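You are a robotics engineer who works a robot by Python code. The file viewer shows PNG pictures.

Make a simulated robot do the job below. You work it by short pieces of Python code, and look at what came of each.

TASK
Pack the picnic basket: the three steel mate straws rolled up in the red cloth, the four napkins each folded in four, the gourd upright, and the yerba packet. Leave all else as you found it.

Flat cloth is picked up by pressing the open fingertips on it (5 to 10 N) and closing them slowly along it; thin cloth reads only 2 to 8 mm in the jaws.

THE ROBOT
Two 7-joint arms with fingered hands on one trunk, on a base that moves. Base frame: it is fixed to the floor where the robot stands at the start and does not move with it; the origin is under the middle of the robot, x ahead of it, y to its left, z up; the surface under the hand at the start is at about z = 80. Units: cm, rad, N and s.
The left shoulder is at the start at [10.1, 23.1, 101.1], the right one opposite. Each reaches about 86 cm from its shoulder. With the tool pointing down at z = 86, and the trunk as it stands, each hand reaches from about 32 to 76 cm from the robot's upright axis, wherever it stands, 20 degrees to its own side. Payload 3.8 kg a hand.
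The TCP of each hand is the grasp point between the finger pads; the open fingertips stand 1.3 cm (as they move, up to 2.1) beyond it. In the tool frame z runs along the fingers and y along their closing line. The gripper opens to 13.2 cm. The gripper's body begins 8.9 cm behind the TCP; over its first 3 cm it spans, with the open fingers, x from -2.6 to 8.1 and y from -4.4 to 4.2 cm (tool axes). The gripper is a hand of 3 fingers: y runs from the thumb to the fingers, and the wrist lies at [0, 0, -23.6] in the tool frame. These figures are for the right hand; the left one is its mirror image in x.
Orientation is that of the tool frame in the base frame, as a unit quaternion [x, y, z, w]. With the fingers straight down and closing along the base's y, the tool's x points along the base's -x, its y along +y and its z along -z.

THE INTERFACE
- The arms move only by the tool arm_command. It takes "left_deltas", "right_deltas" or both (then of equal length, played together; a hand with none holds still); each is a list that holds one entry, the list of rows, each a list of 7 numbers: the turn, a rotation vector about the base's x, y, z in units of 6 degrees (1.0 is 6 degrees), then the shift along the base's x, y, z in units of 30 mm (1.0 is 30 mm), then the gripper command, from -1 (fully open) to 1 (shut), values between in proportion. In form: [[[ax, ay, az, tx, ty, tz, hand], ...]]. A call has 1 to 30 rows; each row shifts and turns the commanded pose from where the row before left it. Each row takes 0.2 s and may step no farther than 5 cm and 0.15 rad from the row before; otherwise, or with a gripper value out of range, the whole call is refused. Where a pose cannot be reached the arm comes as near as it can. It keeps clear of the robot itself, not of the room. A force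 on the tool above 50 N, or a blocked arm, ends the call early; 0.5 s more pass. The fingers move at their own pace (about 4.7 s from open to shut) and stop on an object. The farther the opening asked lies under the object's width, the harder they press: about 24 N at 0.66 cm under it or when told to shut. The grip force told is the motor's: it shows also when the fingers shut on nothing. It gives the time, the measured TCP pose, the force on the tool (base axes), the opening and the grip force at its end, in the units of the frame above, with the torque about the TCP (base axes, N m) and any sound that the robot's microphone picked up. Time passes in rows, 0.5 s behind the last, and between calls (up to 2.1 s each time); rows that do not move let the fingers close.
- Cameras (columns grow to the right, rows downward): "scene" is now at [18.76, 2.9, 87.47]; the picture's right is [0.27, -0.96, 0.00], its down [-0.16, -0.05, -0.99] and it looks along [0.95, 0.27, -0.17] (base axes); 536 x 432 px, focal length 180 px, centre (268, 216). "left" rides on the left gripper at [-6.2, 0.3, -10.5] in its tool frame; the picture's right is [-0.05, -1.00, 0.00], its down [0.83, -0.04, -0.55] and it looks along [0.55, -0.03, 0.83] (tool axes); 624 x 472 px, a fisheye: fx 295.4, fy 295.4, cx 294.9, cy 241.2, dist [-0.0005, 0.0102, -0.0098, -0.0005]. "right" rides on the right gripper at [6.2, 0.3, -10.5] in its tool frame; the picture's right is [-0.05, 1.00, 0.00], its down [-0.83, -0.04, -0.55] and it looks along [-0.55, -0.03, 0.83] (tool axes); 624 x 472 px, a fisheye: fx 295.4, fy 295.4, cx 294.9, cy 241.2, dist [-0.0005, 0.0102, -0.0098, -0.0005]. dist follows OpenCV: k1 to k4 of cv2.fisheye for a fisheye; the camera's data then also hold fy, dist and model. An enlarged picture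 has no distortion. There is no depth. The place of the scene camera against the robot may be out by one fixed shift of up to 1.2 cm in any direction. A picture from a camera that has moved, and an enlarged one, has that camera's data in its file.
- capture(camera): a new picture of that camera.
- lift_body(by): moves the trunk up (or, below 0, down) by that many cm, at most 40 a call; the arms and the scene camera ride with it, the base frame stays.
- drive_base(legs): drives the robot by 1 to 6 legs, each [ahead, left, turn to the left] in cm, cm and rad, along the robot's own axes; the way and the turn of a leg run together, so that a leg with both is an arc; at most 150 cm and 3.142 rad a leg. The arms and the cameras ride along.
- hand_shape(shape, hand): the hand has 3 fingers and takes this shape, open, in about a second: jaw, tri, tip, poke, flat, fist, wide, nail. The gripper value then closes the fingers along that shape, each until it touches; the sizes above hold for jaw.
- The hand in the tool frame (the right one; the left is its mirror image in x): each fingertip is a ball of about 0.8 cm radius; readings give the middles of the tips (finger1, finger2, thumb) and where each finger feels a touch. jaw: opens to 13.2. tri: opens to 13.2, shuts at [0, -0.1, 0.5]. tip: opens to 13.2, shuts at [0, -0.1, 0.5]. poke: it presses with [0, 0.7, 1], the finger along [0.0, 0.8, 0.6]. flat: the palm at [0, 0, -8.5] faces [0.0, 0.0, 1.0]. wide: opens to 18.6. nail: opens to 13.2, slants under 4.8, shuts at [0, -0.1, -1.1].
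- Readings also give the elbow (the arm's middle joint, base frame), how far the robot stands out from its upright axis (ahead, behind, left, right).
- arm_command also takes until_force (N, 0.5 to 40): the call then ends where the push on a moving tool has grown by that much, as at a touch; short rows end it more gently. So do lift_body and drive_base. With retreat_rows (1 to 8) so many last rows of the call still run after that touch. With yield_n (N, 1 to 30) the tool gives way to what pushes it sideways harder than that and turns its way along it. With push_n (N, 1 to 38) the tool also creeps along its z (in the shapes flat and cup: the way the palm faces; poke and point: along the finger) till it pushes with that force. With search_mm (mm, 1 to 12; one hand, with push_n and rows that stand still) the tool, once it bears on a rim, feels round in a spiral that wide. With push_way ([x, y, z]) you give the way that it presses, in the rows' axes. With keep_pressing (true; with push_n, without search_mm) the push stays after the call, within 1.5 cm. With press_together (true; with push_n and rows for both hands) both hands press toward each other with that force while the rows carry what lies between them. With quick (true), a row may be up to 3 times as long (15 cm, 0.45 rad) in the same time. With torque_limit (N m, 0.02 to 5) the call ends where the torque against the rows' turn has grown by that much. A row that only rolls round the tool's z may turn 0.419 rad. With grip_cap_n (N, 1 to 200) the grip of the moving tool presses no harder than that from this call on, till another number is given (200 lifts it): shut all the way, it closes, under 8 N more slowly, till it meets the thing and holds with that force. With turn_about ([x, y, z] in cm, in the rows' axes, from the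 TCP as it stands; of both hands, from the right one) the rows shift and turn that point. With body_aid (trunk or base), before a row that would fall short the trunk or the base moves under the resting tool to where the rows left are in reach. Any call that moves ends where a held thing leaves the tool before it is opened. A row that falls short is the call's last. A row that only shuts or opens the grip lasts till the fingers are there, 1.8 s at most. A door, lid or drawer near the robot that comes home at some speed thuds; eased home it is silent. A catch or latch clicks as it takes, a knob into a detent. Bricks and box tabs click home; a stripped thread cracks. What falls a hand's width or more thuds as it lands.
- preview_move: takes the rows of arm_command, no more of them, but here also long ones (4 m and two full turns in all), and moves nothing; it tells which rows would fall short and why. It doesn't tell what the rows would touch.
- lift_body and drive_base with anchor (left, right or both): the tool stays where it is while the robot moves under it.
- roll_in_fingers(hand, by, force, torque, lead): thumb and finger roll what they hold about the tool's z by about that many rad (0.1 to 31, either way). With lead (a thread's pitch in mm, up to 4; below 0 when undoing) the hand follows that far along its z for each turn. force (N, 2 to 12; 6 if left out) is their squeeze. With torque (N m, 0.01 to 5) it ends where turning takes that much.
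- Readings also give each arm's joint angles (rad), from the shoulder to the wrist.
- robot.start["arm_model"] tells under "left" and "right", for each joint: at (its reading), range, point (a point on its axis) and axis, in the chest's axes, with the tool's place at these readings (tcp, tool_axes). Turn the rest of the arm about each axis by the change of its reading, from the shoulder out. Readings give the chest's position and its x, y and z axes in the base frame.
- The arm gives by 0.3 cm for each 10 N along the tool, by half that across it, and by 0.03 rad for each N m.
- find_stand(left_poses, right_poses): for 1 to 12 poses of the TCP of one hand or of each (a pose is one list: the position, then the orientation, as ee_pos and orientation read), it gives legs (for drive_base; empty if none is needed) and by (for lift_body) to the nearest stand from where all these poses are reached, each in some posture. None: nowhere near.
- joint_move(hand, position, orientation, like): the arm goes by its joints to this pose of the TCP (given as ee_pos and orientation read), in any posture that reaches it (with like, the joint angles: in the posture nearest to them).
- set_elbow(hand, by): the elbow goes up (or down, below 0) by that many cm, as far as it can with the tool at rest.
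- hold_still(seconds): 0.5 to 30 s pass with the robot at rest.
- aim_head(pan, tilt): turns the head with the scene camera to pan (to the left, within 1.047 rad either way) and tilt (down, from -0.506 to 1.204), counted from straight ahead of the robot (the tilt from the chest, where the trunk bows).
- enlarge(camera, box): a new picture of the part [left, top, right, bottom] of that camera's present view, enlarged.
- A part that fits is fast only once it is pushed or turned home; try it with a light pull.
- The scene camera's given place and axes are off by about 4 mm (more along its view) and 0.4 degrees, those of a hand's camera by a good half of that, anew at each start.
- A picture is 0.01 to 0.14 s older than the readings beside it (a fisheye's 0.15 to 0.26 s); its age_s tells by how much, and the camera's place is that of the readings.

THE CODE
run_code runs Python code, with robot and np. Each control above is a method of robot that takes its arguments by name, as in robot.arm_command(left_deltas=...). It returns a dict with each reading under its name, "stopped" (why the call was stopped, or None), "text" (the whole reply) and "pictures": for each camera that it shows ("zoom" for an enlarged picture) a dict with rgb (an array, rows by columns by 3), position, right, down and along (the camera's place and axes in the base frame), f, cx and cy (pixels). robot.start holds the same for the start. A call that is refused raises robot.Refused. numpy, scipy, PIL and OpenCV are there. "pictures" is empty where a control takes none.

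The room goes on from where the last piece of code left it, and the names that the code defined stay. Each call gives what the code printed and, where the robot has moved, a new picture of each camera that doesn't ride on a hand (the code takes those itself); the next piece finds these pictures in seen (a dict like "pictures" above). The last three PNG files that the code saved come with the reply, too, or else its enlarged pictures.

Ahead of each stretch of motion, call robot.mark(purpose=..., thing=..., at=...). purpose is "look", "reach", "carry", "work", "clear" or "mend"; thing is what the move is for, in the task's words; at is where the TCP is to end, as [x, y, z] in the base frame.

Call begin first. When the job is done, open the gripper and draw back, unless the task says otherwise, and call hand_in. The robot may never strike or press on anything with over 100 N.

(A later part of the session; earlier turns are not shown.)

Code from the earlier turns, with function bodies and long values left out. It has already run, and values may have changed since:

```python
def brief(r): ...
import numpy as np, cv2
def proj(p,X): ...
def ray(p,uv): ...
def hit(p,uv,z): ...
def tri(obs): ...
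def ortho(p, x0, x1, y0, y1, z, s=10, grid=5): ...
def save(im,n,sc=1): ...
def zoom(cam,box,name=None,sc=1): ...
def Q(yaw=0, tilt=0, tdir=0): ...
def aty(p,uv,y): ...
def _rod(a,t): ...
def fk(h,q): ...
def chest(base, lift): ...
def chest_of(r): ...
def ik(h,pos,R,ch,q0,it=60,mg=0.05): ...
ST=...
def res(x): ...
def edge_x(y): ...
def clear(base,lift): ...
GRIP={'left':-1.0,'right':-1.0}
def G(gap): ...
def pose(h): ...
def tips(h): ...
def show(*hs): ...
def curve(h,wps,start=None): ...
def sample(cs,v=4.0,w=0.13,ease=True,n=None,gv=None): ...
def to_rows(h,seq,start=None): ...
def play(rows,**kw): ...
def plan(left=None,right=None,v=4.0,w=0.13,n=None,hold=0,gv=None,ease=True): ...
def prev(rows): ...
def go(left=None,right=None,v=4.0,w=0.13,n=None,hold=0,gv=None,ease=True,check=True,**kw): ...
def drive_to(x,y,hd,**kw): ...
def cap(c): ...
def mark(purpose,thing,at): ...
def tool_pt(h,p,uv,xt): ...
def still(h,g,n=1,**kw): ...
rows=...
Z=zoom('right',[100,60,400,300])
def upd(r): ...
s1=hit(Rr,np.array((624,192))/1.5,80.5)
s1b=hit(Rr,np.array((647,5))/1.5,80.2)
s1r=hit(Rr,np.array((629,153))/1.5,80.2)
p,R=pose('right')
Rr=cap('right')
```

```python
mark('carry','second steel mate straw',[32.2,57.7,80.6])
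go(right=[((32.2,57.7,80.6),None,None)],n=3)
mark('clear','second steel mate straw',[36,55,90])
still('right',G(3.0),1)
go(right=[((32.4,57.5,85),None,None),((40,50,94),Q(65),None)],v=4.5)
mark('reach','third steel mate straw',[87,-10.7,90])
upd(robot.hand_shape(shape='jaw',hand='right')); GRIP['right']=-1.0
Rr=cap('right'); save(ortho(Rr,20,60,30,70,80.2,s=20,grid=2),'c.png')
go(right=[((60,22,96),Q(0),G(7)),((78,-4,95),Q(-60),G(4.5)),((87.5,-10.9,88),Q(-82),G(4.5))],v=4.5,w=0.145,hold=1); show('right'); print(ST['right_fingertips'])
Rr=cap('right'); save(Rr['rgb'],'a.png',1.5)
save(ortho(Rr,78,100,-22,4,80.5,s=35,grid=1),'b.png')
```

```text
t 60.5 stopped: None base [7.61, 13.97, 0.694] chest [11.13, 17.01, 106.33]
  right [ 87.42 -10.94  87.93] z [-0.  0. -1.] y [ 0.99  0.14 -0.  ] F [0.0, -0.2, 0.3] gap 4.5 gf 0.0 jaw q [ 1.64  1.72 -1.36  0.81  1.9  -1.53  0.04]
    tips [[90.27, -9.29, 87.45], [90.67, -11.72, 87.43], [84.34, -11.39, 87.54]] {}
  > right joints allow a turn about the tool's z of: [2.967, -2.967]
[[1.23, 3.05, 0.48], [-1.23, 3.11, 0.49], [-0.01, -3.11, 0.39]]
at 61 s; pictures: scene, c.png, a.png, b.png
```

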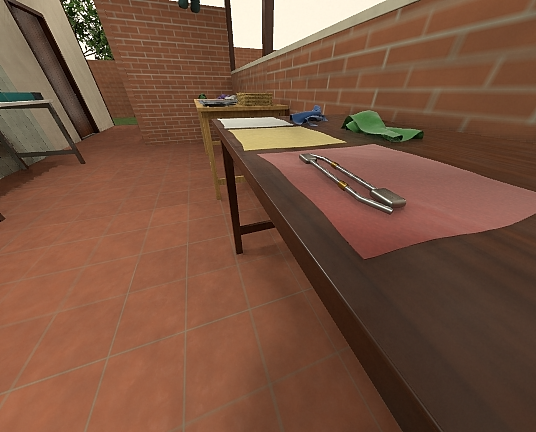

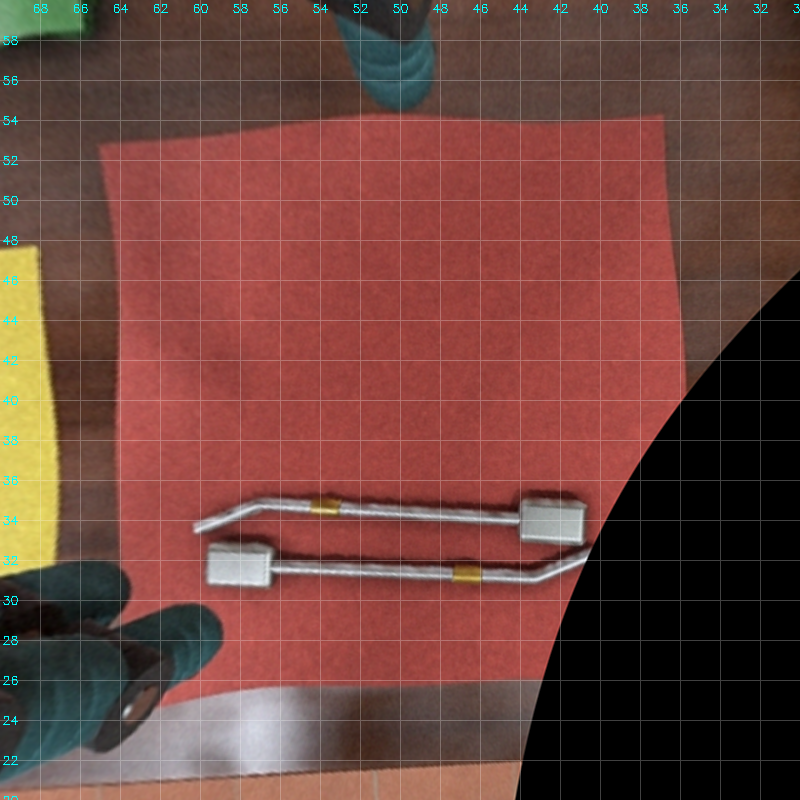

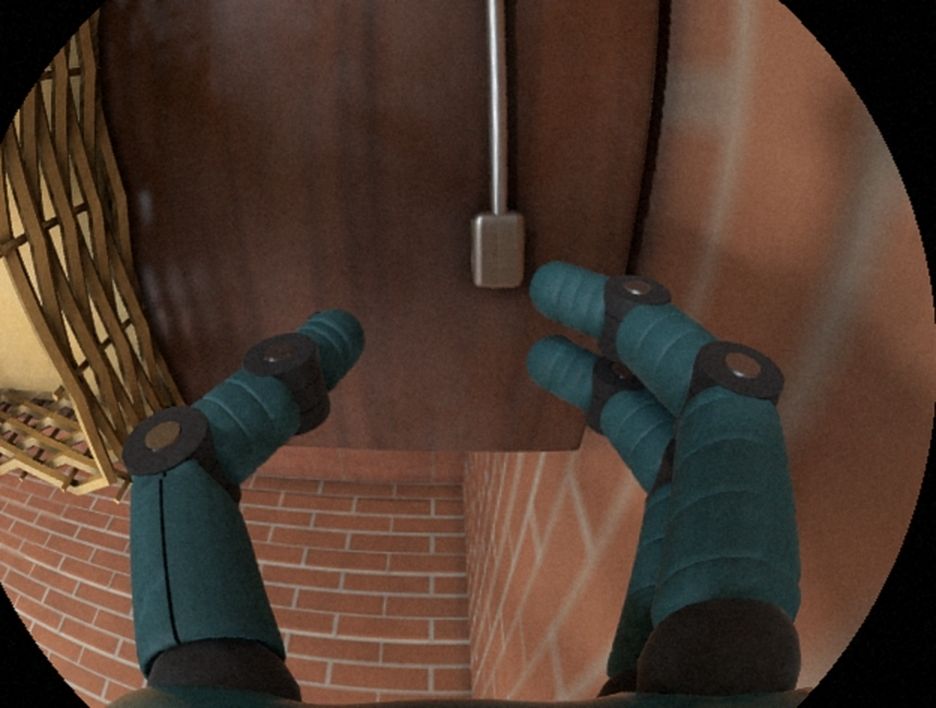

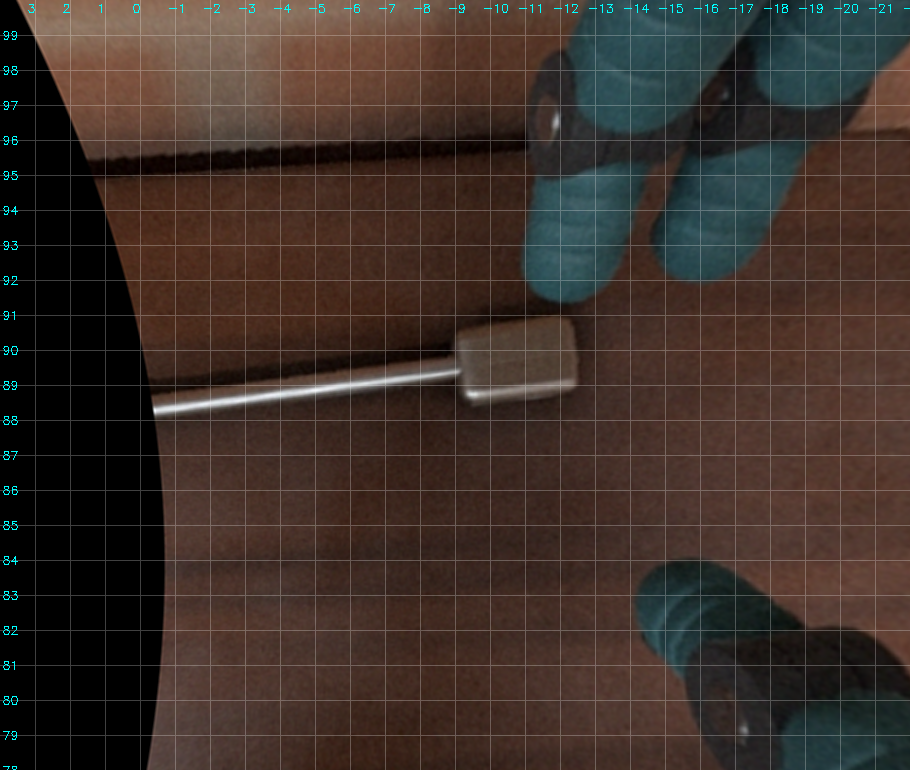

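```python
mark('reach','third steel mate straw',[88.95,-10.85,81])
go(right=[((88.95,-10.85,84),Q(-82.5),None),((88.95,-10.85,82),None,None)],v=2.5,until_force=6); show('right')
if not ST['stopped']:
    r=go(right=[((88.95,-10.85,80.4),None,None)],n=6,ease=False,until_force=3); show('right')
Rr=cap('right'); save(Rr['rgb'],'a.png',1.2)
```

```text
t 63.4 stopped: None base [7.61, 13.97, 0.694] chest [11.13, 17.01, 106.33]
  right [ 89.04 -10.81  82.07] z [-0.  0. -1.] y [ 0.99  0.13 -0.  ] F [-0.1, 0.0, 0.3] gap 4.5 gf 0.1 jaw q [ 1.52  1.6  -1.36  0.65  1.95 -1.44 -0.03]
    tips [[91.9, -9.19, 81.59], [92.28, -11.62, 81.57], [85.96, -11.23, 81.68]] {}
  > right joints allow a turn about the tool's z of: [2.967, -2.967]
t 65.0 stopped: stopped in row 5 (right hand): the force on the tool changed by as much as was asked; the commanded pose now lies on the row's line, as far along as the tool got base [7.61, 13.97, 0.694] chest [11.11, 17.02, 106.33]
  right [ 88.94 -10.91  81.12] z [-0. -0. -1.] y [ 0.99  0.13 -0.  ] F [-0.2, -0.1, 0.6] gap 4.53 gf 0.0 jaw q [ 1.49  1.6  -1.35  0.66  1.96 -1.41 -0.02]
    tips [[91.8, -9.29, 80.63], [92.18, -11.72, 80.62], [85.86, -11.33, 80.74]] {'right_touch': [None, [-1.4, 3.14, 1.48], None]}
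  > right joints allow a turn about the tool's z of: [2.967, -2.967]
  > stopped in row 5 (right hand): the force on the tool changed by as much as was asked; the commanded pose now lies on the row's line, as far along as the tool got
at 65 s; pictures: scene, a.png
```

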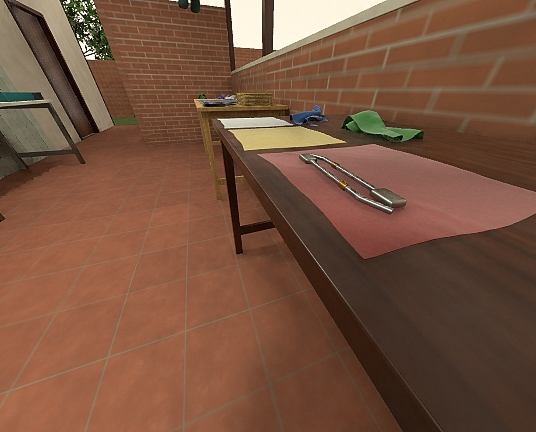

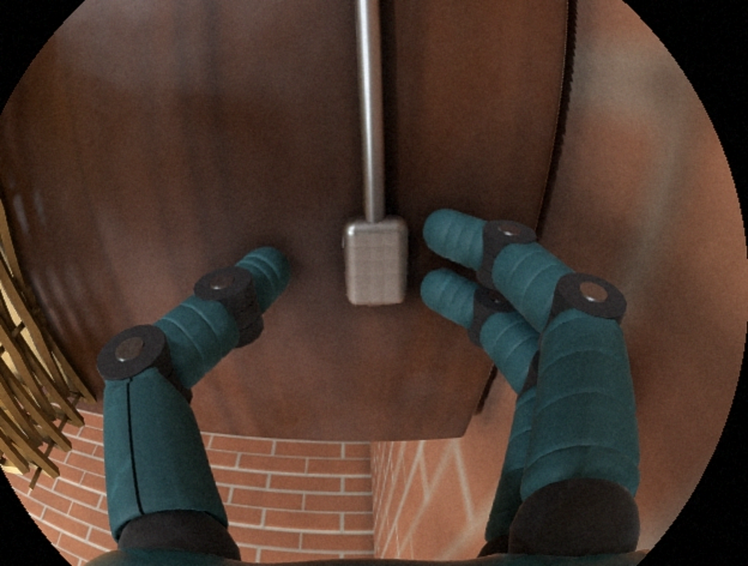

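```python
still('right',1.0,2,grip_cap_n=8,push_n=3); show('right')
p,R=pose('right')
mark('carry','third steel mate straw',[33,57.5,83])
go(right=[(p+[-0.5,0,3],None,None)],n=3,ease=False); show('right')
Rr=cap('right'); save(Rr['rgb'],'b.png',1.2)
```

```text
t 67.5 stopped: None base [7.61, 13.97, 0.694] chest [11.1, 17.02, 106.33]
  right [ 88.94 -10.89  81.08] z [-0.  0. -1.] y [ 0.99  0.13 -0.  ] F [0.6, -0.3, 2.9] gap 1.92 gf 7.9 jaw q [ 1.49  1.59 -1.35  0.66  1.96 -1.42 -0.02]
    tips [[90.36, -9.55, 80.56], [90.69, -11.79, 80.56], [87.11, -11.15, 80.63]] {'right_touch': [[1.14, 1.13, 0.79], [-1.04, 1.0, 0.47], [-0.14, -1.33, 0.46]]}
  > right joints allow a turn about the tool's z of: [2.967, -2.967]
t 68.5 stopped: None base [7.61, 13.97, 0.694] chest [11.12, 17.01, 106.33]
  right [ 88.49 -10.85  84.01] z [ 0.  0. -1.] y [0.99 0.13 0.  ] F [0.1, 0.2, -0.5] gap 1.89 gf 8.2 jaw q [ 1.53  1.65 -1.33  0.72  1.92 -1.46  0.01]
    tips [[89.91, -9.51, 83.49], [90.24, -11.75, 83.49], [86.66, -11.11, 83.56]] {'right_touch': [[1.14, 0.99, 0.55], [-1.17, 0.96, 0.5], [0.02, -1.24, 0.35]]}
  > right joints allow a turn about the tool's z of: [2.967, -2.967]
at 68 s; pictures: scene, b.png
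```

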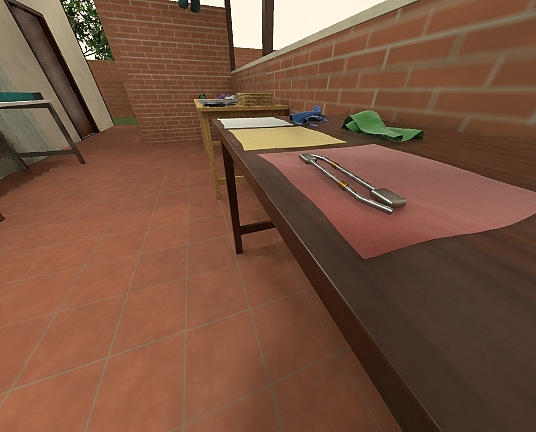

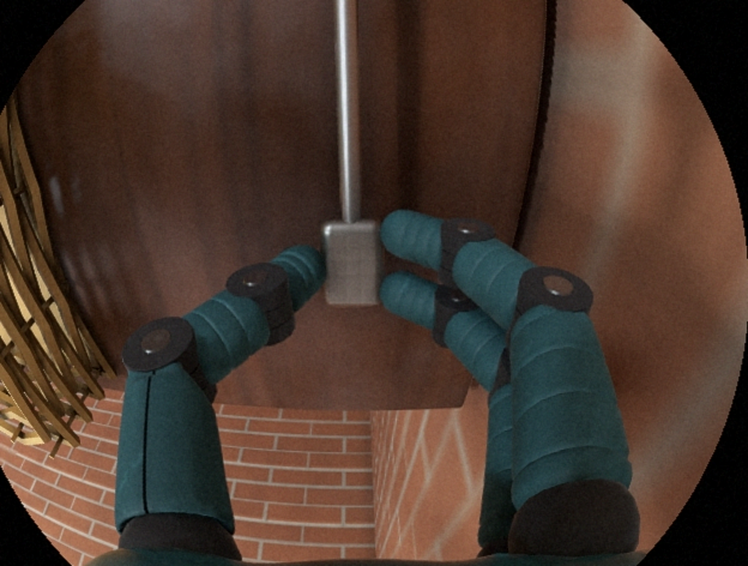

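```python
mark('carry','third steel mate straw',[33.1,57.7,82.6])
r=go(right=[((85,-9.5,92.5),Q(-75),None),((73,5,95.5),Q(-40),None),((58,38,95.5),Q(30),None),((38,56,90),Q(85),None),((33.1,57.7,84.5),Q(88),None),((33.1,57.7,82.8),None,None)],v=4.0,w=0.13); show('right')
Rr=cap('right'); save(Rr['rgb'],'a.png',1.2)
Zx=zoom('scene',[230,100,536,280],'b.png',1.8)
```

```text
t 74.4 stopped: None base [7.61, 13.97, 0.694] chest [11.18, 17.01, 106.26]
  right [33.12 57.69 82.71] z [ 0.  0. -1.] y [-1.    0.04  0.  ] F [-0.2, 0.1, -0.2] gap 1.86 gf 8.1 jaw q [ 2.08  0.17 -1.29  1.12  1.54 -1.57 -1.  ]
    tips [[31.5, 56.61, 82.19], [31.55, 58.87, 82.19], [34.97, 57.64, 82.26]] {'right_touch': [[1.24, 0.95, 0.48], [-1.11, 0.99, 0.52], [-0.07, -1.23, 0.41]]}
  > right joints allow a turn about the tool's z of: [4.014, -1.92]
at 74 s; pictures: scene, a.png, b.png
```

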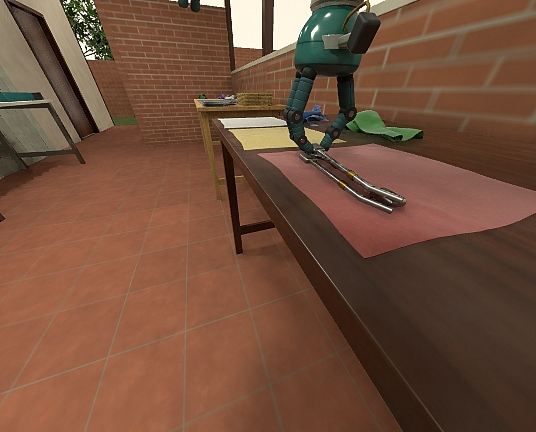

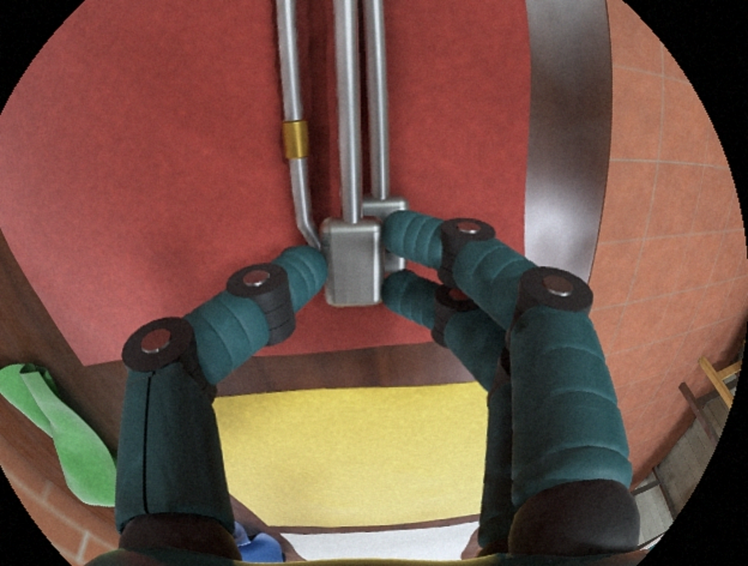

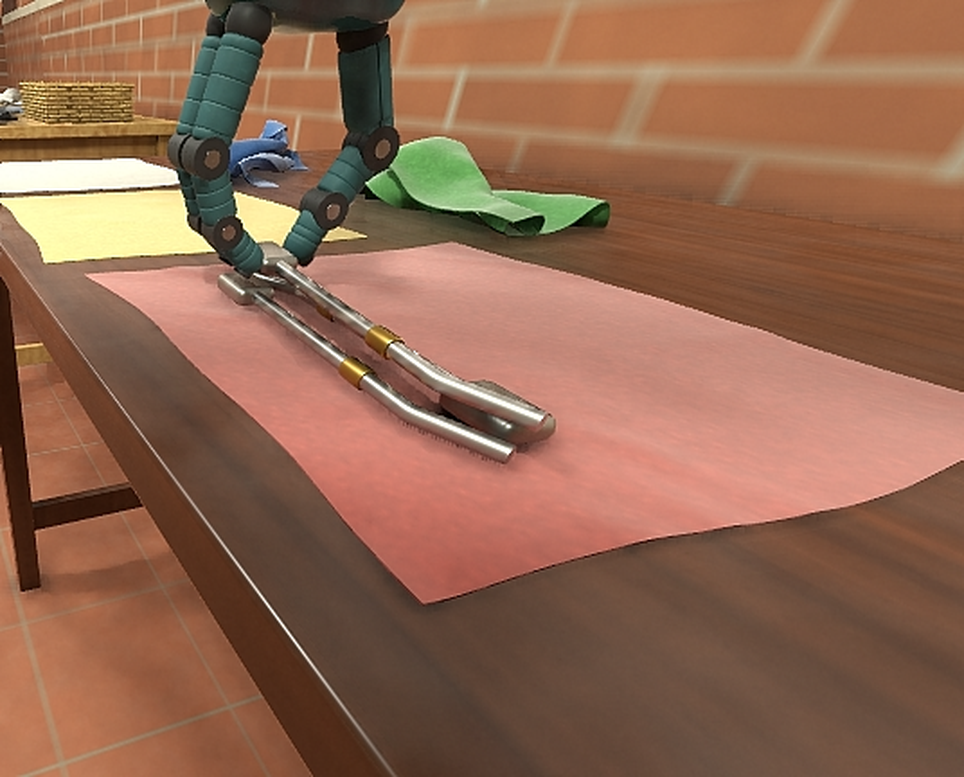

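```python
mark('clear','third steel mate straw',[34,46,95])
go(right=[((33.1,57.7,82.5),None,G(3.0))],n=1,hold=2)
go(right=[((33.1,57.7,86),None,None),((37,44,96),Q(90),G(3.5))],v=4.5); show('right')
Rr=cap('right'); save(ortho(Rr,20,60,30,70,80.2,s=20,grid=2),'c.png')
qR=ST['right_joint angles']; qL=ST['left_joint angles']
for lift in [4,8,12,16]:
  for xr in [40,48,56]:
    c=chest((0,0,0),lift); s=f'lift {lift} x {xr}: '
    for h,y,q0 in [('left',5.5,qL),('right',-5.5,qR)]:
        q0,e,er,_=ik(h,(xr,y,85),Q(90),c,q0,it=120); s+=f'{h} e{e:.1f}/{er:.2f} q6 {q0[5]:.2f} q7 {q0[6]:.2f} '
        rg=[]
        for sg in [1,-1]:
            q=q0; last=0
            for T in range(10,121,10):
                q,e,er,_=ik(h,(xr,y,85),Q(90,sg*T),c,q,it=40)
                if e>.2 or er>.02: break
                last=T
            rg.append(sg*last)
        s+=str(rg)+' | '
    print(s)
```

```text
t 77.1 stopped: None base [7.61, 13.97, 0.694] chest [11.16, 17.04, 106.24]
  right [37.04 44.   96.04] z [ 0.  0. -1.] y [-1.   -0.01 -0.  ] F [-0.2, 0.2, -0.3] gap 3.35 gf 0.1 jaw q [ 2.2   0.64 -1.15  1.75  1.8  -1.74 -0.81]
    tips [[34.51, 42.83, 95.37], [34.44, 45.17, 95.48], [39.69, 44.02, 95.67]] {}
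  > right joints allow a turn about the tool's z of: [4.189, -2.094]
lift 4 x 40: left e0.0/0.00 q6 1.41 q7 1.60 [30, -60] | right e0.0/0.00 q6 -1.46 q7 -1.54 [30, -60] | 
lift 4 x 48: left e0.0/0.00 q6 1.43 q7 1.35 [80, -50] | right e0.0/0.00 q6 -1.49 q7 -1.79 [90, -50] | 
lift 4 x 56: left e0.0/0.00 q6 1.46 q7 1.09 [90, -30] | right e0.0/0.00 q6 -1.53 q7 -2.04 [120, -30] | 
lift 8 x 40: left e0.0/0.00 q6 1.34 q7 1.58 [40, -60] | right e0.0/0.00 q6 -1.39 q7 -1.57 [40, -60] | 
lift 8 x 48: left e0.0/0.00 q6 1.36 q7 1.32 [80, -40] | right e0.0/0.00 q6 -1.43 q7 -1.82 [120, -40] | 
lift 8 x 56: left e0.0/0.00 q6 1.39 q7 1.05 [90, -20] | right e0.0/0.00 q6 -1.47 q7 -2.08 [120, -20] | 
lift 12 x 40: left e0.0/0.00 q6 1.29 q7 1.55 [70, -60] | right e0.0/0.00 q6 -1.34 q7 -1.60 [80, -60] | 
lift 12 x 48: left e0.0/0.00 q6 1.31 q7 1.28 [80, -40] | right e0.0/0.00 q6 -1.38 q7 -1.86 [120, -40] | 
lift 12 x 56: left e0.0/0.00 q6 1.34 q7 1.00 [90, -20] | right e0.0/0.00 q6 -1.43 q7 -2.13 [120, -20] | 
lift 16 x 40: left e0.0/0.00 q6 1.25 q7 1.51 [70, -50] | right e0.0/0.00 q6 -1.30 q7 -1.65 [70, -50] | 
lift 16 x 48: left e0.0/0.00 q6 1.26 q7 1.23 [80, -30] | right e0.0/0.00 q6 -1.34 q7 -1.91 [120, -30] | 
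lift 16 x 56: left e0.0/0.00 q6 1.31 q7 0.93 [80, -10] | right e0.0/0.00 q6 -1.39 q7 -2.20 [120, -10] |
at 77 s; pictures: scene, c.png
```

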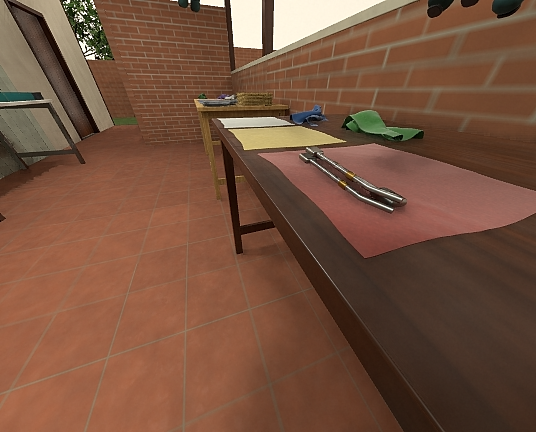

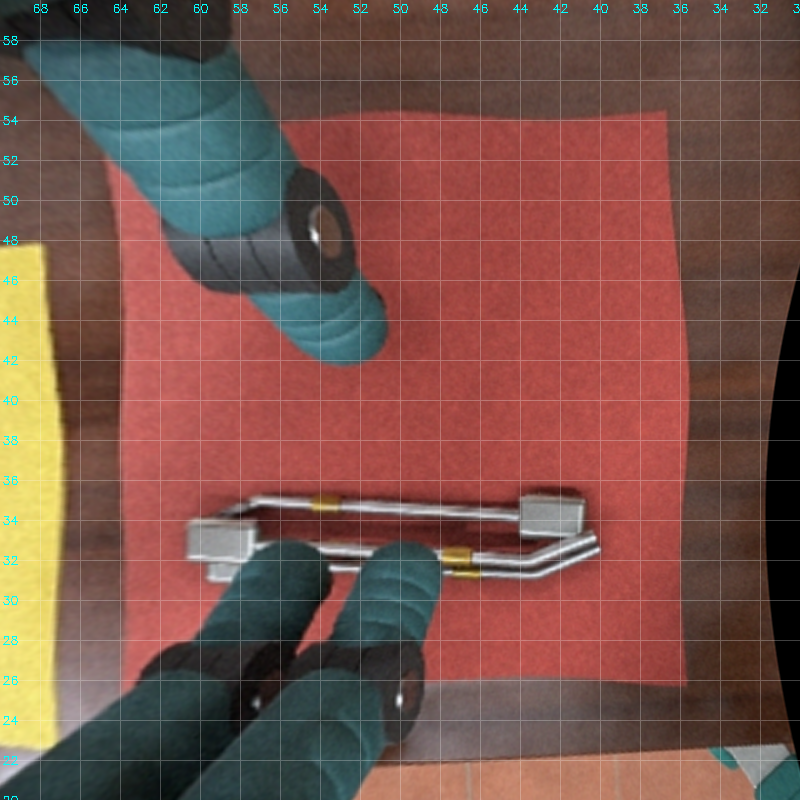

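```python
mark('reach','red cloth',[34,54,101])
drive_to(-8,48.7,0.02)
upd(robot.lift_body(by=5))
upd(robot.aim_head(pan=0.0,tilt=0.5)); show('left','right')
print(ST['left_elbow'],ST['right_elbow'])
for h,y in [('left',55.7),('right',44.3)]:
    for T in [0,70,-50]:
        print(h,T,prev(plan(**{h:[((30,y,92),Q(91),None),((36 if T else 28,y,85 if T else 81),Q(91,T),None)]}))[1].splitlines()[0])
```

```text
t 83.7 stopped: None base [-8.1, 49.13, 0.04] chest [-5.51, 49.18, 111.51]
  left [ 36.42  85.11 107.22] z [-0.01 -0.   -1.  ] y [-0.04  1.   -0.  ] F [0.0, -0.1, 0.1] gap 13.18 gf 0.0 jaw q [ 1.65  1.48 -0.7   1.74 -1.33  2.01 -0.82]
    tips [[37.31, 92.54, 106.68], [34.93, 92.42, 106.71], [36.74, 77.64, 106.86]] {}
  right [ 32.98  54.68 101.01] z [-0. -0. -1.] y [-0.79  0.61 -0.  ] F [0.0, -0.1, 0.0] gap 3.35 gf 0.2 jaw q [ 1.92  0.5  -0.91  1.7   1.62 -1.95 -0.83]
    tips [[30.26, 55.31, 100.35], [31.65, 57.2, 100.45], [35.08, 53.07, 100.64]] {}
[14.39, 100.29, 117.7] [32.3, 26.98, 113.62]
left 0 left hand would fall short: row 8, 9, 10, 11, 12, 13, 16 (row 8: the arm would meet the other arm; short by 2.4 cm and 0.105 rad; the last pose is in reach with the trunk moved by 5.0 cm; with body_aid the robot looks for a place from which the rows are in reach)
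left 70 left hand would fall short: row 8, 9, 10, 11, 12, 18, 19, 20, 21, 22, 23 (row 8: the arm would meet the other arm; short by 0.8 cm and 0.035 rad; another posture of the arm reaches the last pose; with body_aid the robot looks for a place from which the rows are in reach)
left -50 left hand would fall short: row 8, 9, 10, 11, 12, 13, 14, 15, 16, 17, 18, 19, 20 (row 8: the arm would meet the other arm; short by 1.0 cm and 0.052 rad; another posture of the arm reaches the last pose; with body_aid the robot looks for a place from which the rows are in reach)
right 0 every row is in reach
right 70 every row is in reach
right -50 every row is in reach
at 84 s; pictures: scene
```

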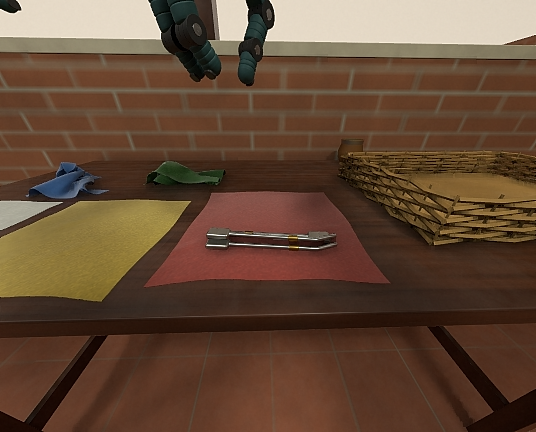

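```python
def pv(left=None,right=None,**kw):
    N,t=prev(plan(left,right,**kw)); return N,[l for l in t.splitlines() if 'fingertips at' not in l]
for d in [5,6,7,8]:
    yl,yr=50+d,50-d
    Lw=[((30,yl+8,95),Q(70),None),((28,yl,88),Q(91),None),((28,yl,81),None,None)]
    Rw=[((30,yr,95),Q(80),None),((28,yr,88),Q(91),None),((28,yr,81),None,None)]
    print(d,'down',pv(Lw,Rw))
    Lw+=[((37,yl,85),None,None),((37,yl,85),Q(91,65),None),((37,yl,85),Q(91,-50),None)]
    Rw+=[((37,yr,85),None,None),((37,yr,85),Q(91,-50),None),((37,yr,85),Q(91,65),None)]
    print(d,'cross',pv(Lw,Rw))
```

```text
5 down (15, ['every row is in reach'])
5 cross (42, ['every row is in reach'])
6 down (15, ['every row is in reach'])
6 cross (42, ['every row is in reach'])
7 down (15, ['every row is in reach'])
7 cross (42, ['every row is in reach'])
8 down (15, ['every row is in reach'])
8 cross (42, ['every row is in reach'])
at 84 s; pictures: scene
```

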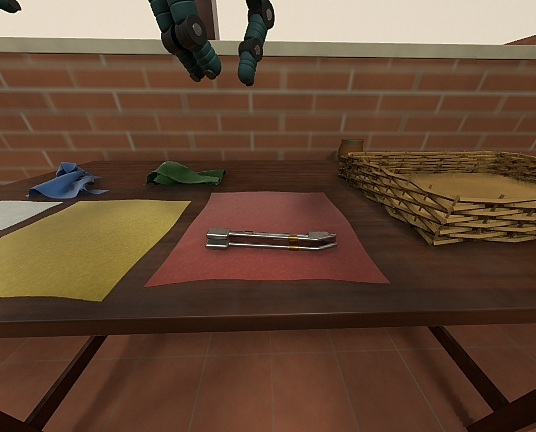

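```python
mark('reach','near edge of the red cloth',[28.2,44.8,85])
go(left=[((31,64,96),Q(65),G(4)),((28.2,55.6,85),Q(90),G(2.4))],right=[((30,46,93),Q(80),None),((28.2,44.8,85),Q(90),G(2.4))],hold=2); show('left','right')
L=cap('left'); Rr=cap('right')
save(np.hstack([L['rgb'],Rr['rgb']]),'a.png',1.2)
save(np.hstack([ortho(L,22,40,46,66,80.0,s=32,grid=1),ortho(Rr,22,40,34,54,80.0,s=32,grid=1)]),'b.png')
```

```text
t 87.3 stopped: None base [-8.1, 49.12, 0.04] chest [-5.55, 49.15, 111.62]
  left [28.23 55.56 85.04] z [-0. -0. -1.] y [-1. -0.  0.] F [-0.1, 0.4, -0.2] gap 2.26 gf 0.1 jaw q [ 1.73  0.82 -1.29  2.14 -1.67  1.54  1.66]
    tips [[26.36, 56.72, 84.52], [26.32, 54.43, 84.54], [30.39, 55.61, 84.73]] {}
  right [28.21 44.83 84.96] z [ 0.  0. -1.] y [-1.  0.  0.] F [0.1, -0.1, 0.2] gap 2.29 gf 0.1 jaw q [ 1.65  0.82 -1.22  2.17  1.45 -1.6  -1.41]
    tips [[26.2, 43.69, 84.41], [26.25, 46.06, 84.45], [30.31, 44.89, 84.66]] {}
  > left joints allow a turn about the tool's z of: [4.538, -1.396]
  > right joints allow a turn about the tool's z of: [4.363, -1.571]
at 87 s; pictures: scene, a.png, b.png
```

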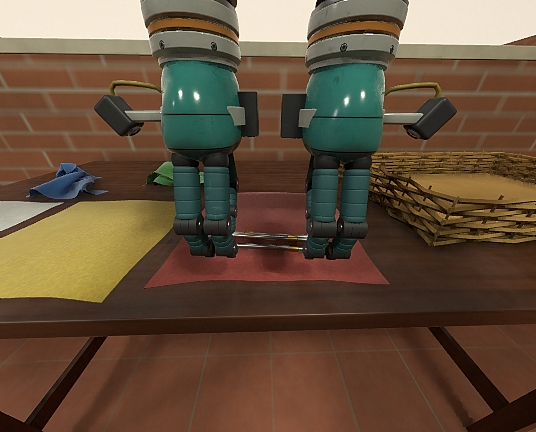

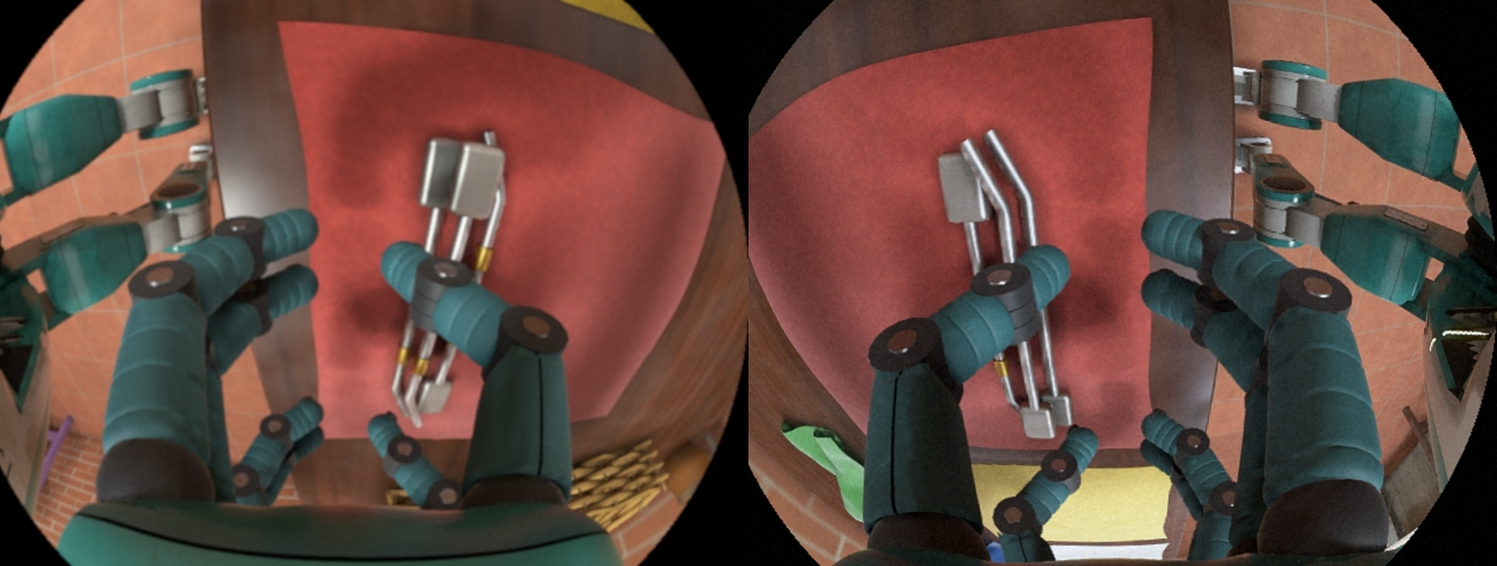

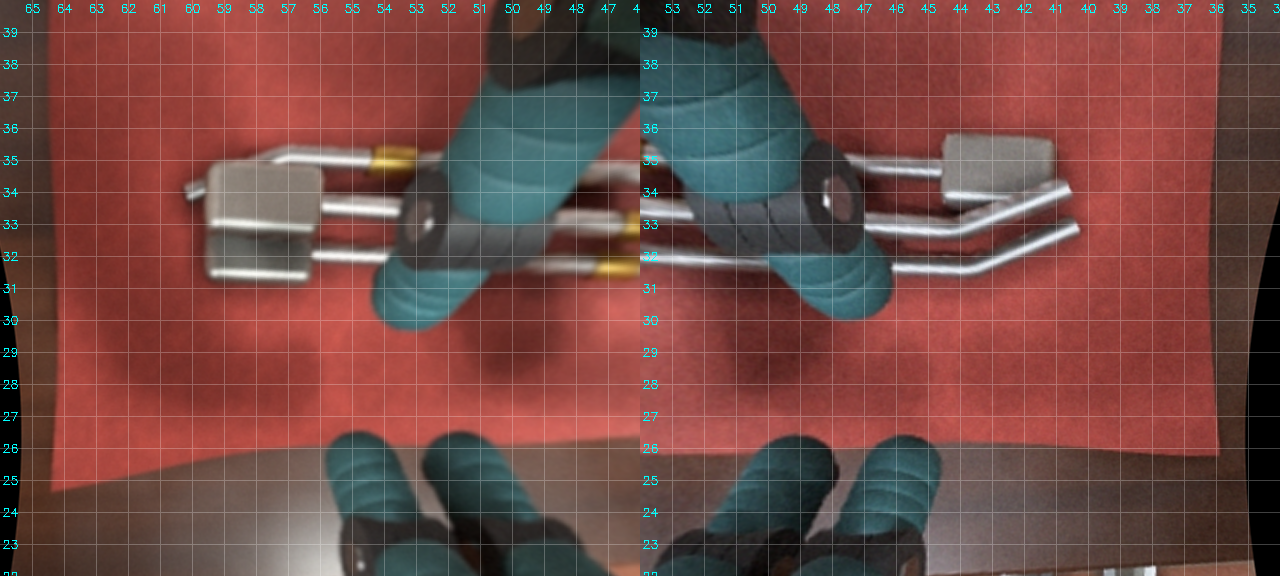

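```python
B=['left','right']
mark('reach','near edge of the red cloth',[28.3,44.8,81.2])
go(left=[((28.3,55.4,81.7),None,None)],right=[((28.35,44.8,81.7),None,None)],v=2)
mark('work','near edge of the red cloth',[28.3,44.8,81.0])
still(B,G(2.4),5,push_n=6,grip_cap_n=12); show(*B)
rows={h:[[0,0,0,0.2/3,0,0,G(g)] for g in [1.95,1.5,1.05,0.6,0]]+[[0,0,0,0,0,0,1]]*2 for h in B}
play(rows,push_n=6); show(*B)
ZL=zoom('left',[180,100,420,340]); ZR=zoom('right',[180,100,420,340])
save(np.hstack([ZL['rgb'],ZR['rgb']]),'a.png',1.1)
Zx=zoom('scene',[130,170,410,320],'b.png',1.8)
```

```text
t 89.9 stopped: None base [-8.1, 49.13, 0.04] chest [-5.61, 49.17, 111.6]
  left [28.3  55.44 81.21] z [-0. -0. -1.] y [-1. -0.  0.] F [-0.4, 1.6, 6.8] gap 2.48 gf 0.2 jaw q [ 1.66  0.79 -1.34  2.11 -1.76  1.5   1.64]
    tips [[26.23, 56.66, 80.74], [26.3, 54.15, 80.69], [30.46, 55.49, 80.9]] {}
  right [28.33 44.81 81.26] z [-0.  0. -1.] y [-1. -0.  0.] F [-0.7, -1.0, 6.2] gap 2.67 gf 4.2 jaw q [ 1.59  0.8  -1.27  2.14  1.35 -1.56 -1.43]
    tips [[26.32, 43.67, 80.71], [26.37, 46.04, 80.76], [30.54, 44.84, 80.95]] {}
  > left joints allow a turn about the tool's z of: [4.712, -1.396]
  > right joints allow a turn about the tool's z of: [4.538, -1.571]
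t 91.8 stopped: None base [-8.1, 49.12, 0.04] chest [-5.62, 49.17, 111.6]
  left [29.21 55.39 80.95] z [-0.  0. -1.] y [-1.  0.  0.] F [-2.3, 0.1, 7.4] gap 0.37 gf 12.3 jaw q [ 1.66  0.79 -1.34  2.08 -1.76  1.49  1.61]
    tips [[28.73, 56.62, 80.75], [28.79, 54.21, 80.82], [29.52, 55.33, 80.92]] {}
  right [29.32 44.81 80.94] z [ 0.  0. -1.] y [-1.  0.  0.] F [-0.8, -0.6, 4.6] gap 0.47 gf 12.1 jaw q [ 1.59  0.8  -1.27  2.11  1.35 -1.55 -1.46]
    tips [[29.04, 43.56, 80.66], [29.08, 45.97, 80.8], [29.61, 44.79, 81.01]] {}
  > left joints allow a turn about the tool's z of: [4.538, -1.396]
  > right joints allow a turn about the tool's z of: [4.538, -1.571]
at 92 s; pictures: scene, a.png, b.png
```

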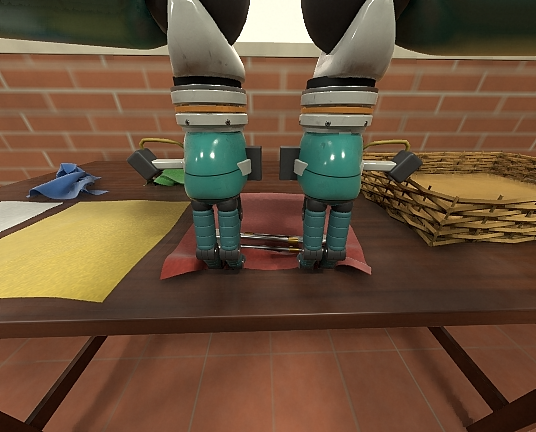

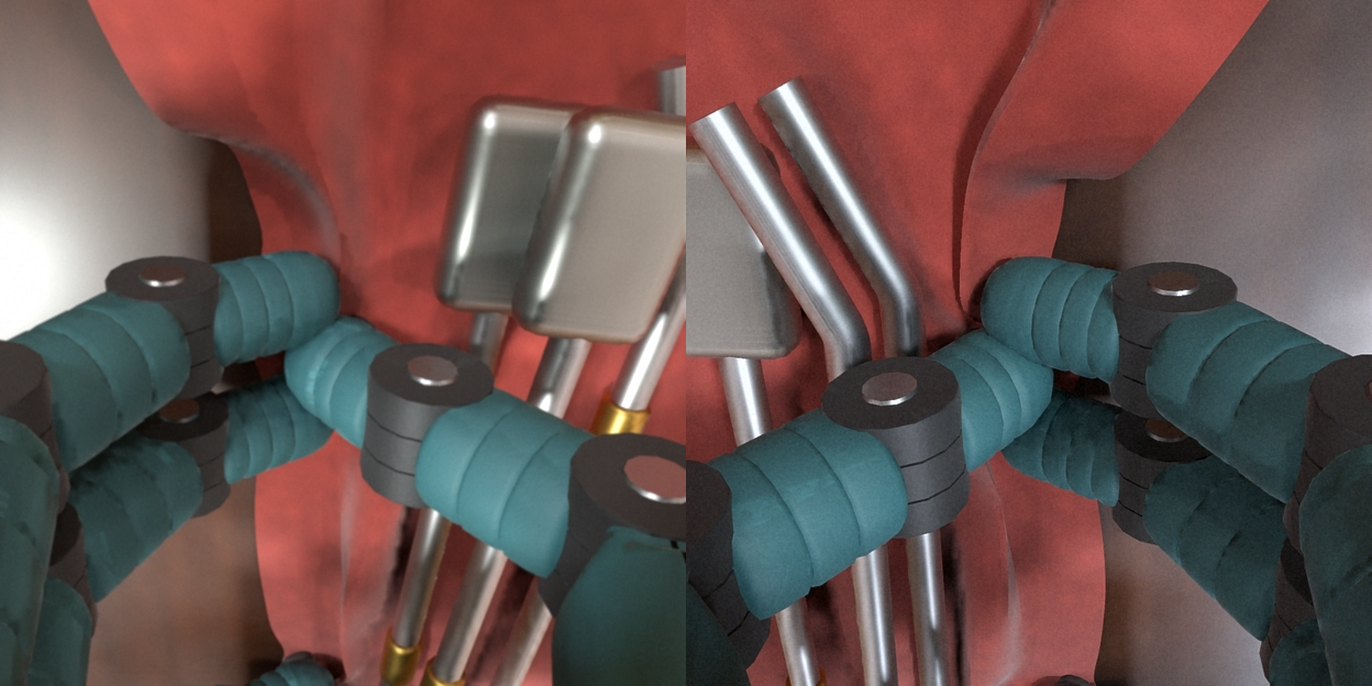

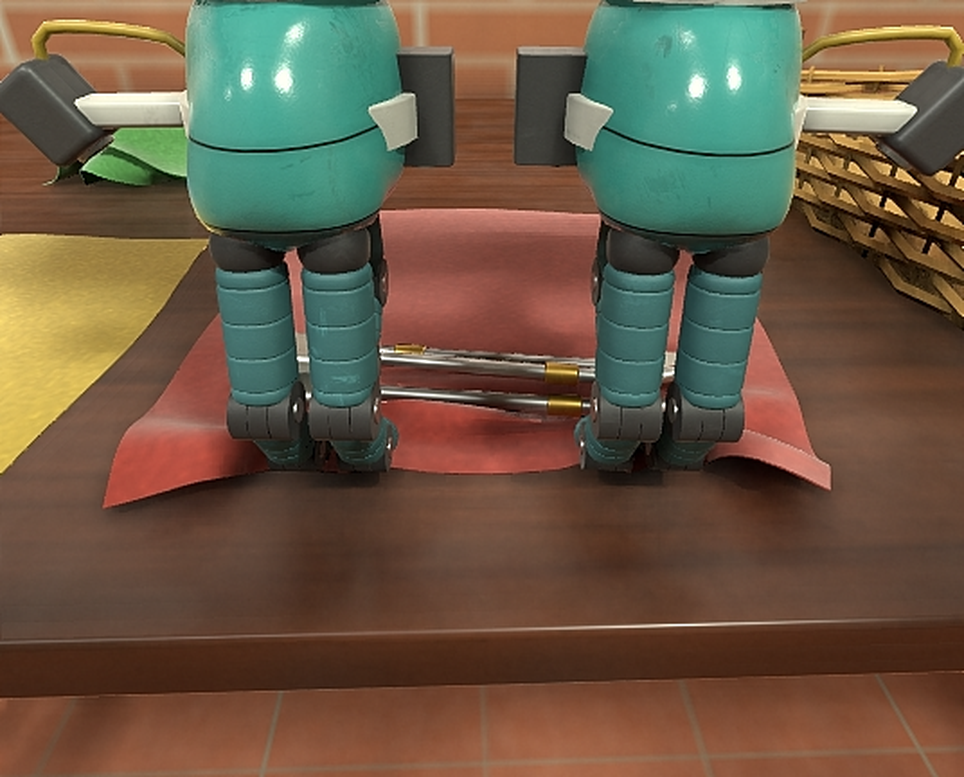

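```python
def rel(h,d,R=None,g=None): return (pose(h)[0]+np.array(d,float),R,g)
def views(box=[130,150,410,320],hb=[150,70,450,370],hands=B):
    global ZH,ZS
    ZH={h:zoom(h,hb) for h in hands}
    save(np.hstack([ZH[h]['rgb'] for h in hands]),'a.png',1.0)
    ZS=zoom('scene',box,'b.png',1.7)
mark('work','red cloth',[31.5,44.8,84.2])
go(left=[rel('left',[0.4,0,1.6]),rel('left',[2.0,0,3.4])],right=[rel('right',[0.3,0,1.6]),rel('right',[1.9,0,3.4])],v=1.2); show(*B)
views()
```

```text
t 93.0 stopped: stopped in row 4 (left hand): the held thing left the tool; the commanded pose is now the measured one base [-8.1, 49.13, 0.04] chest [-5.52, 49.17, 111.6]
  left [30.61 55.41 83.46] z [-0. -0. -1.] y [-1. -0.  0.] F [-0.2, 0.4, 0.3] gap 0.12 gf 12.2 jaw q [ 1.7   0.8  -1.3   2.05 -1.7   1.52  1.58]
    tips [[30.23, 56.69, 83.2], [30.31, 54.18, 83.21], [30.88, 55.39, 83.37]] {}
  right [30.51 44.73 83.54] z [ 0.  0. -1.] y [-1.  0.  0.] F [0.1, -0.1, 0.4] gap 0.0 gf 12.0 jaw q [ 1.63  0.82 -1.23  2.09  1.42 -1.58 -1.49]
    tips [[30.22, 43.47, 83.21], [30.23, 45.86, 83.26], [30.74, 44.73, 83.43]] {}
  > left joints allow a turn about the tool's z of: [4.538, -1.396]
  > right joints allow a turn about the tool's z of: [4.538, -1.396]
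  > stopped in row 4 (left hand): the held thing left the tool; the commanded pose is now the measured one
at 93 s; pictures: scene, a.png, b.png
```

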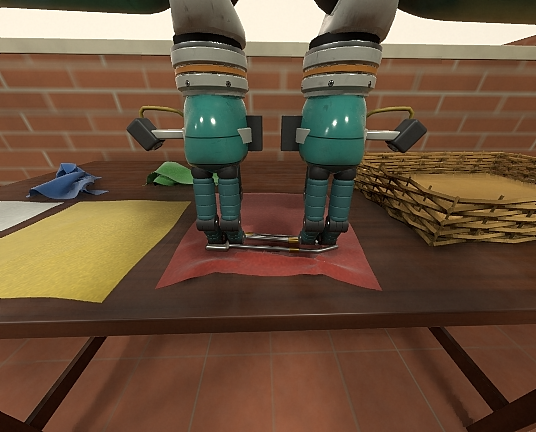

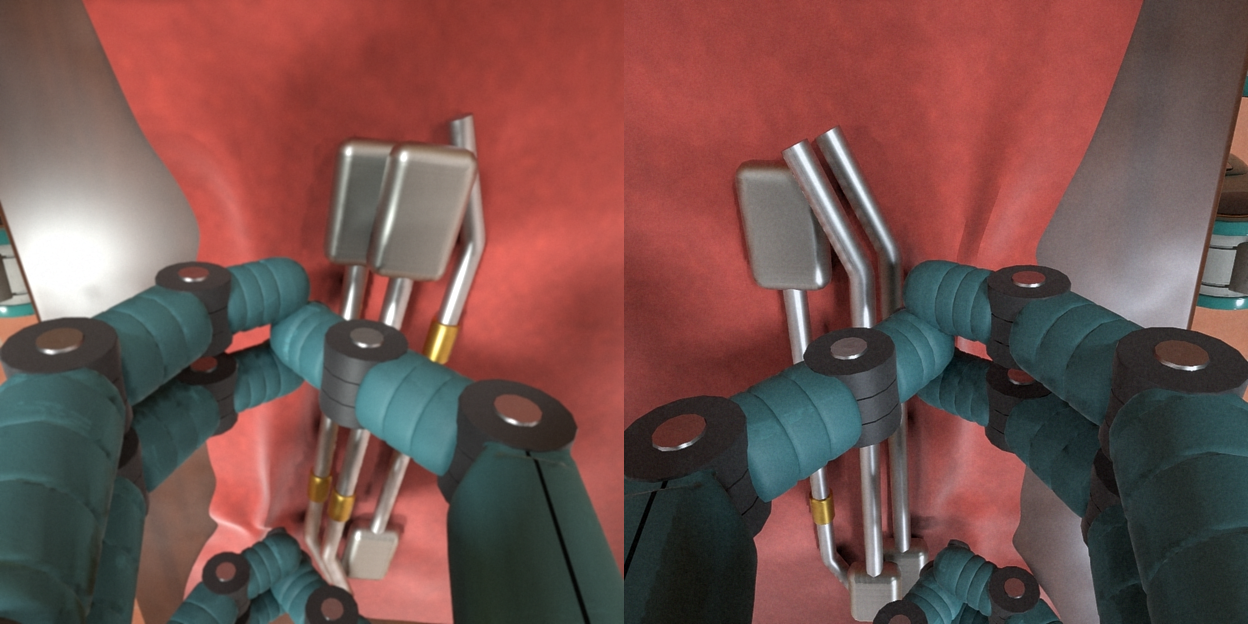

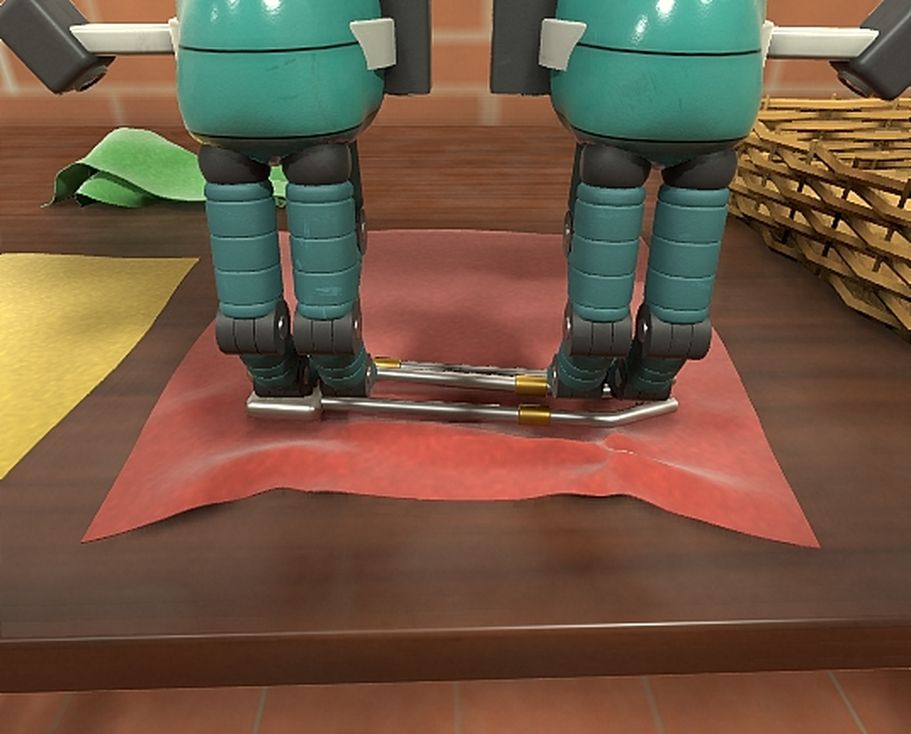

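```python
L=cap('left'); Rr=cap('right')
save(np.hstack([ortho(L,22,40,46,66,80.0,s=32,grid=1),ortho(Rr,22,40,34,54,80.0,s=32,grid=1)]),'b.png')
ZL=zoom('left',[240,170,370,300]); ZR=zoom('right',[240,170,370,300])
save(np.hstack([ZL['rgb'],ZR['rgb']]),'a.png',1.0)
print(ST['left_fingertips'],ST['right_fingertips'],ST['left_wrist_torque'],ST['right_wrist_torque'])
```

```text
[[-1.28, 0.38, 0.26], [1.23, 0.3, 0.25], [0.02, -0.27, 0.09]] [[1.26, 0.29, 0.33], [-1.13, 0.28, 0.28], [0.0, -0.23, 0.11]] [-0.08, -0.03, -0.02] [0.01, 0.01, 0.01]
at 93 s; pictures: b.png, a.png
```

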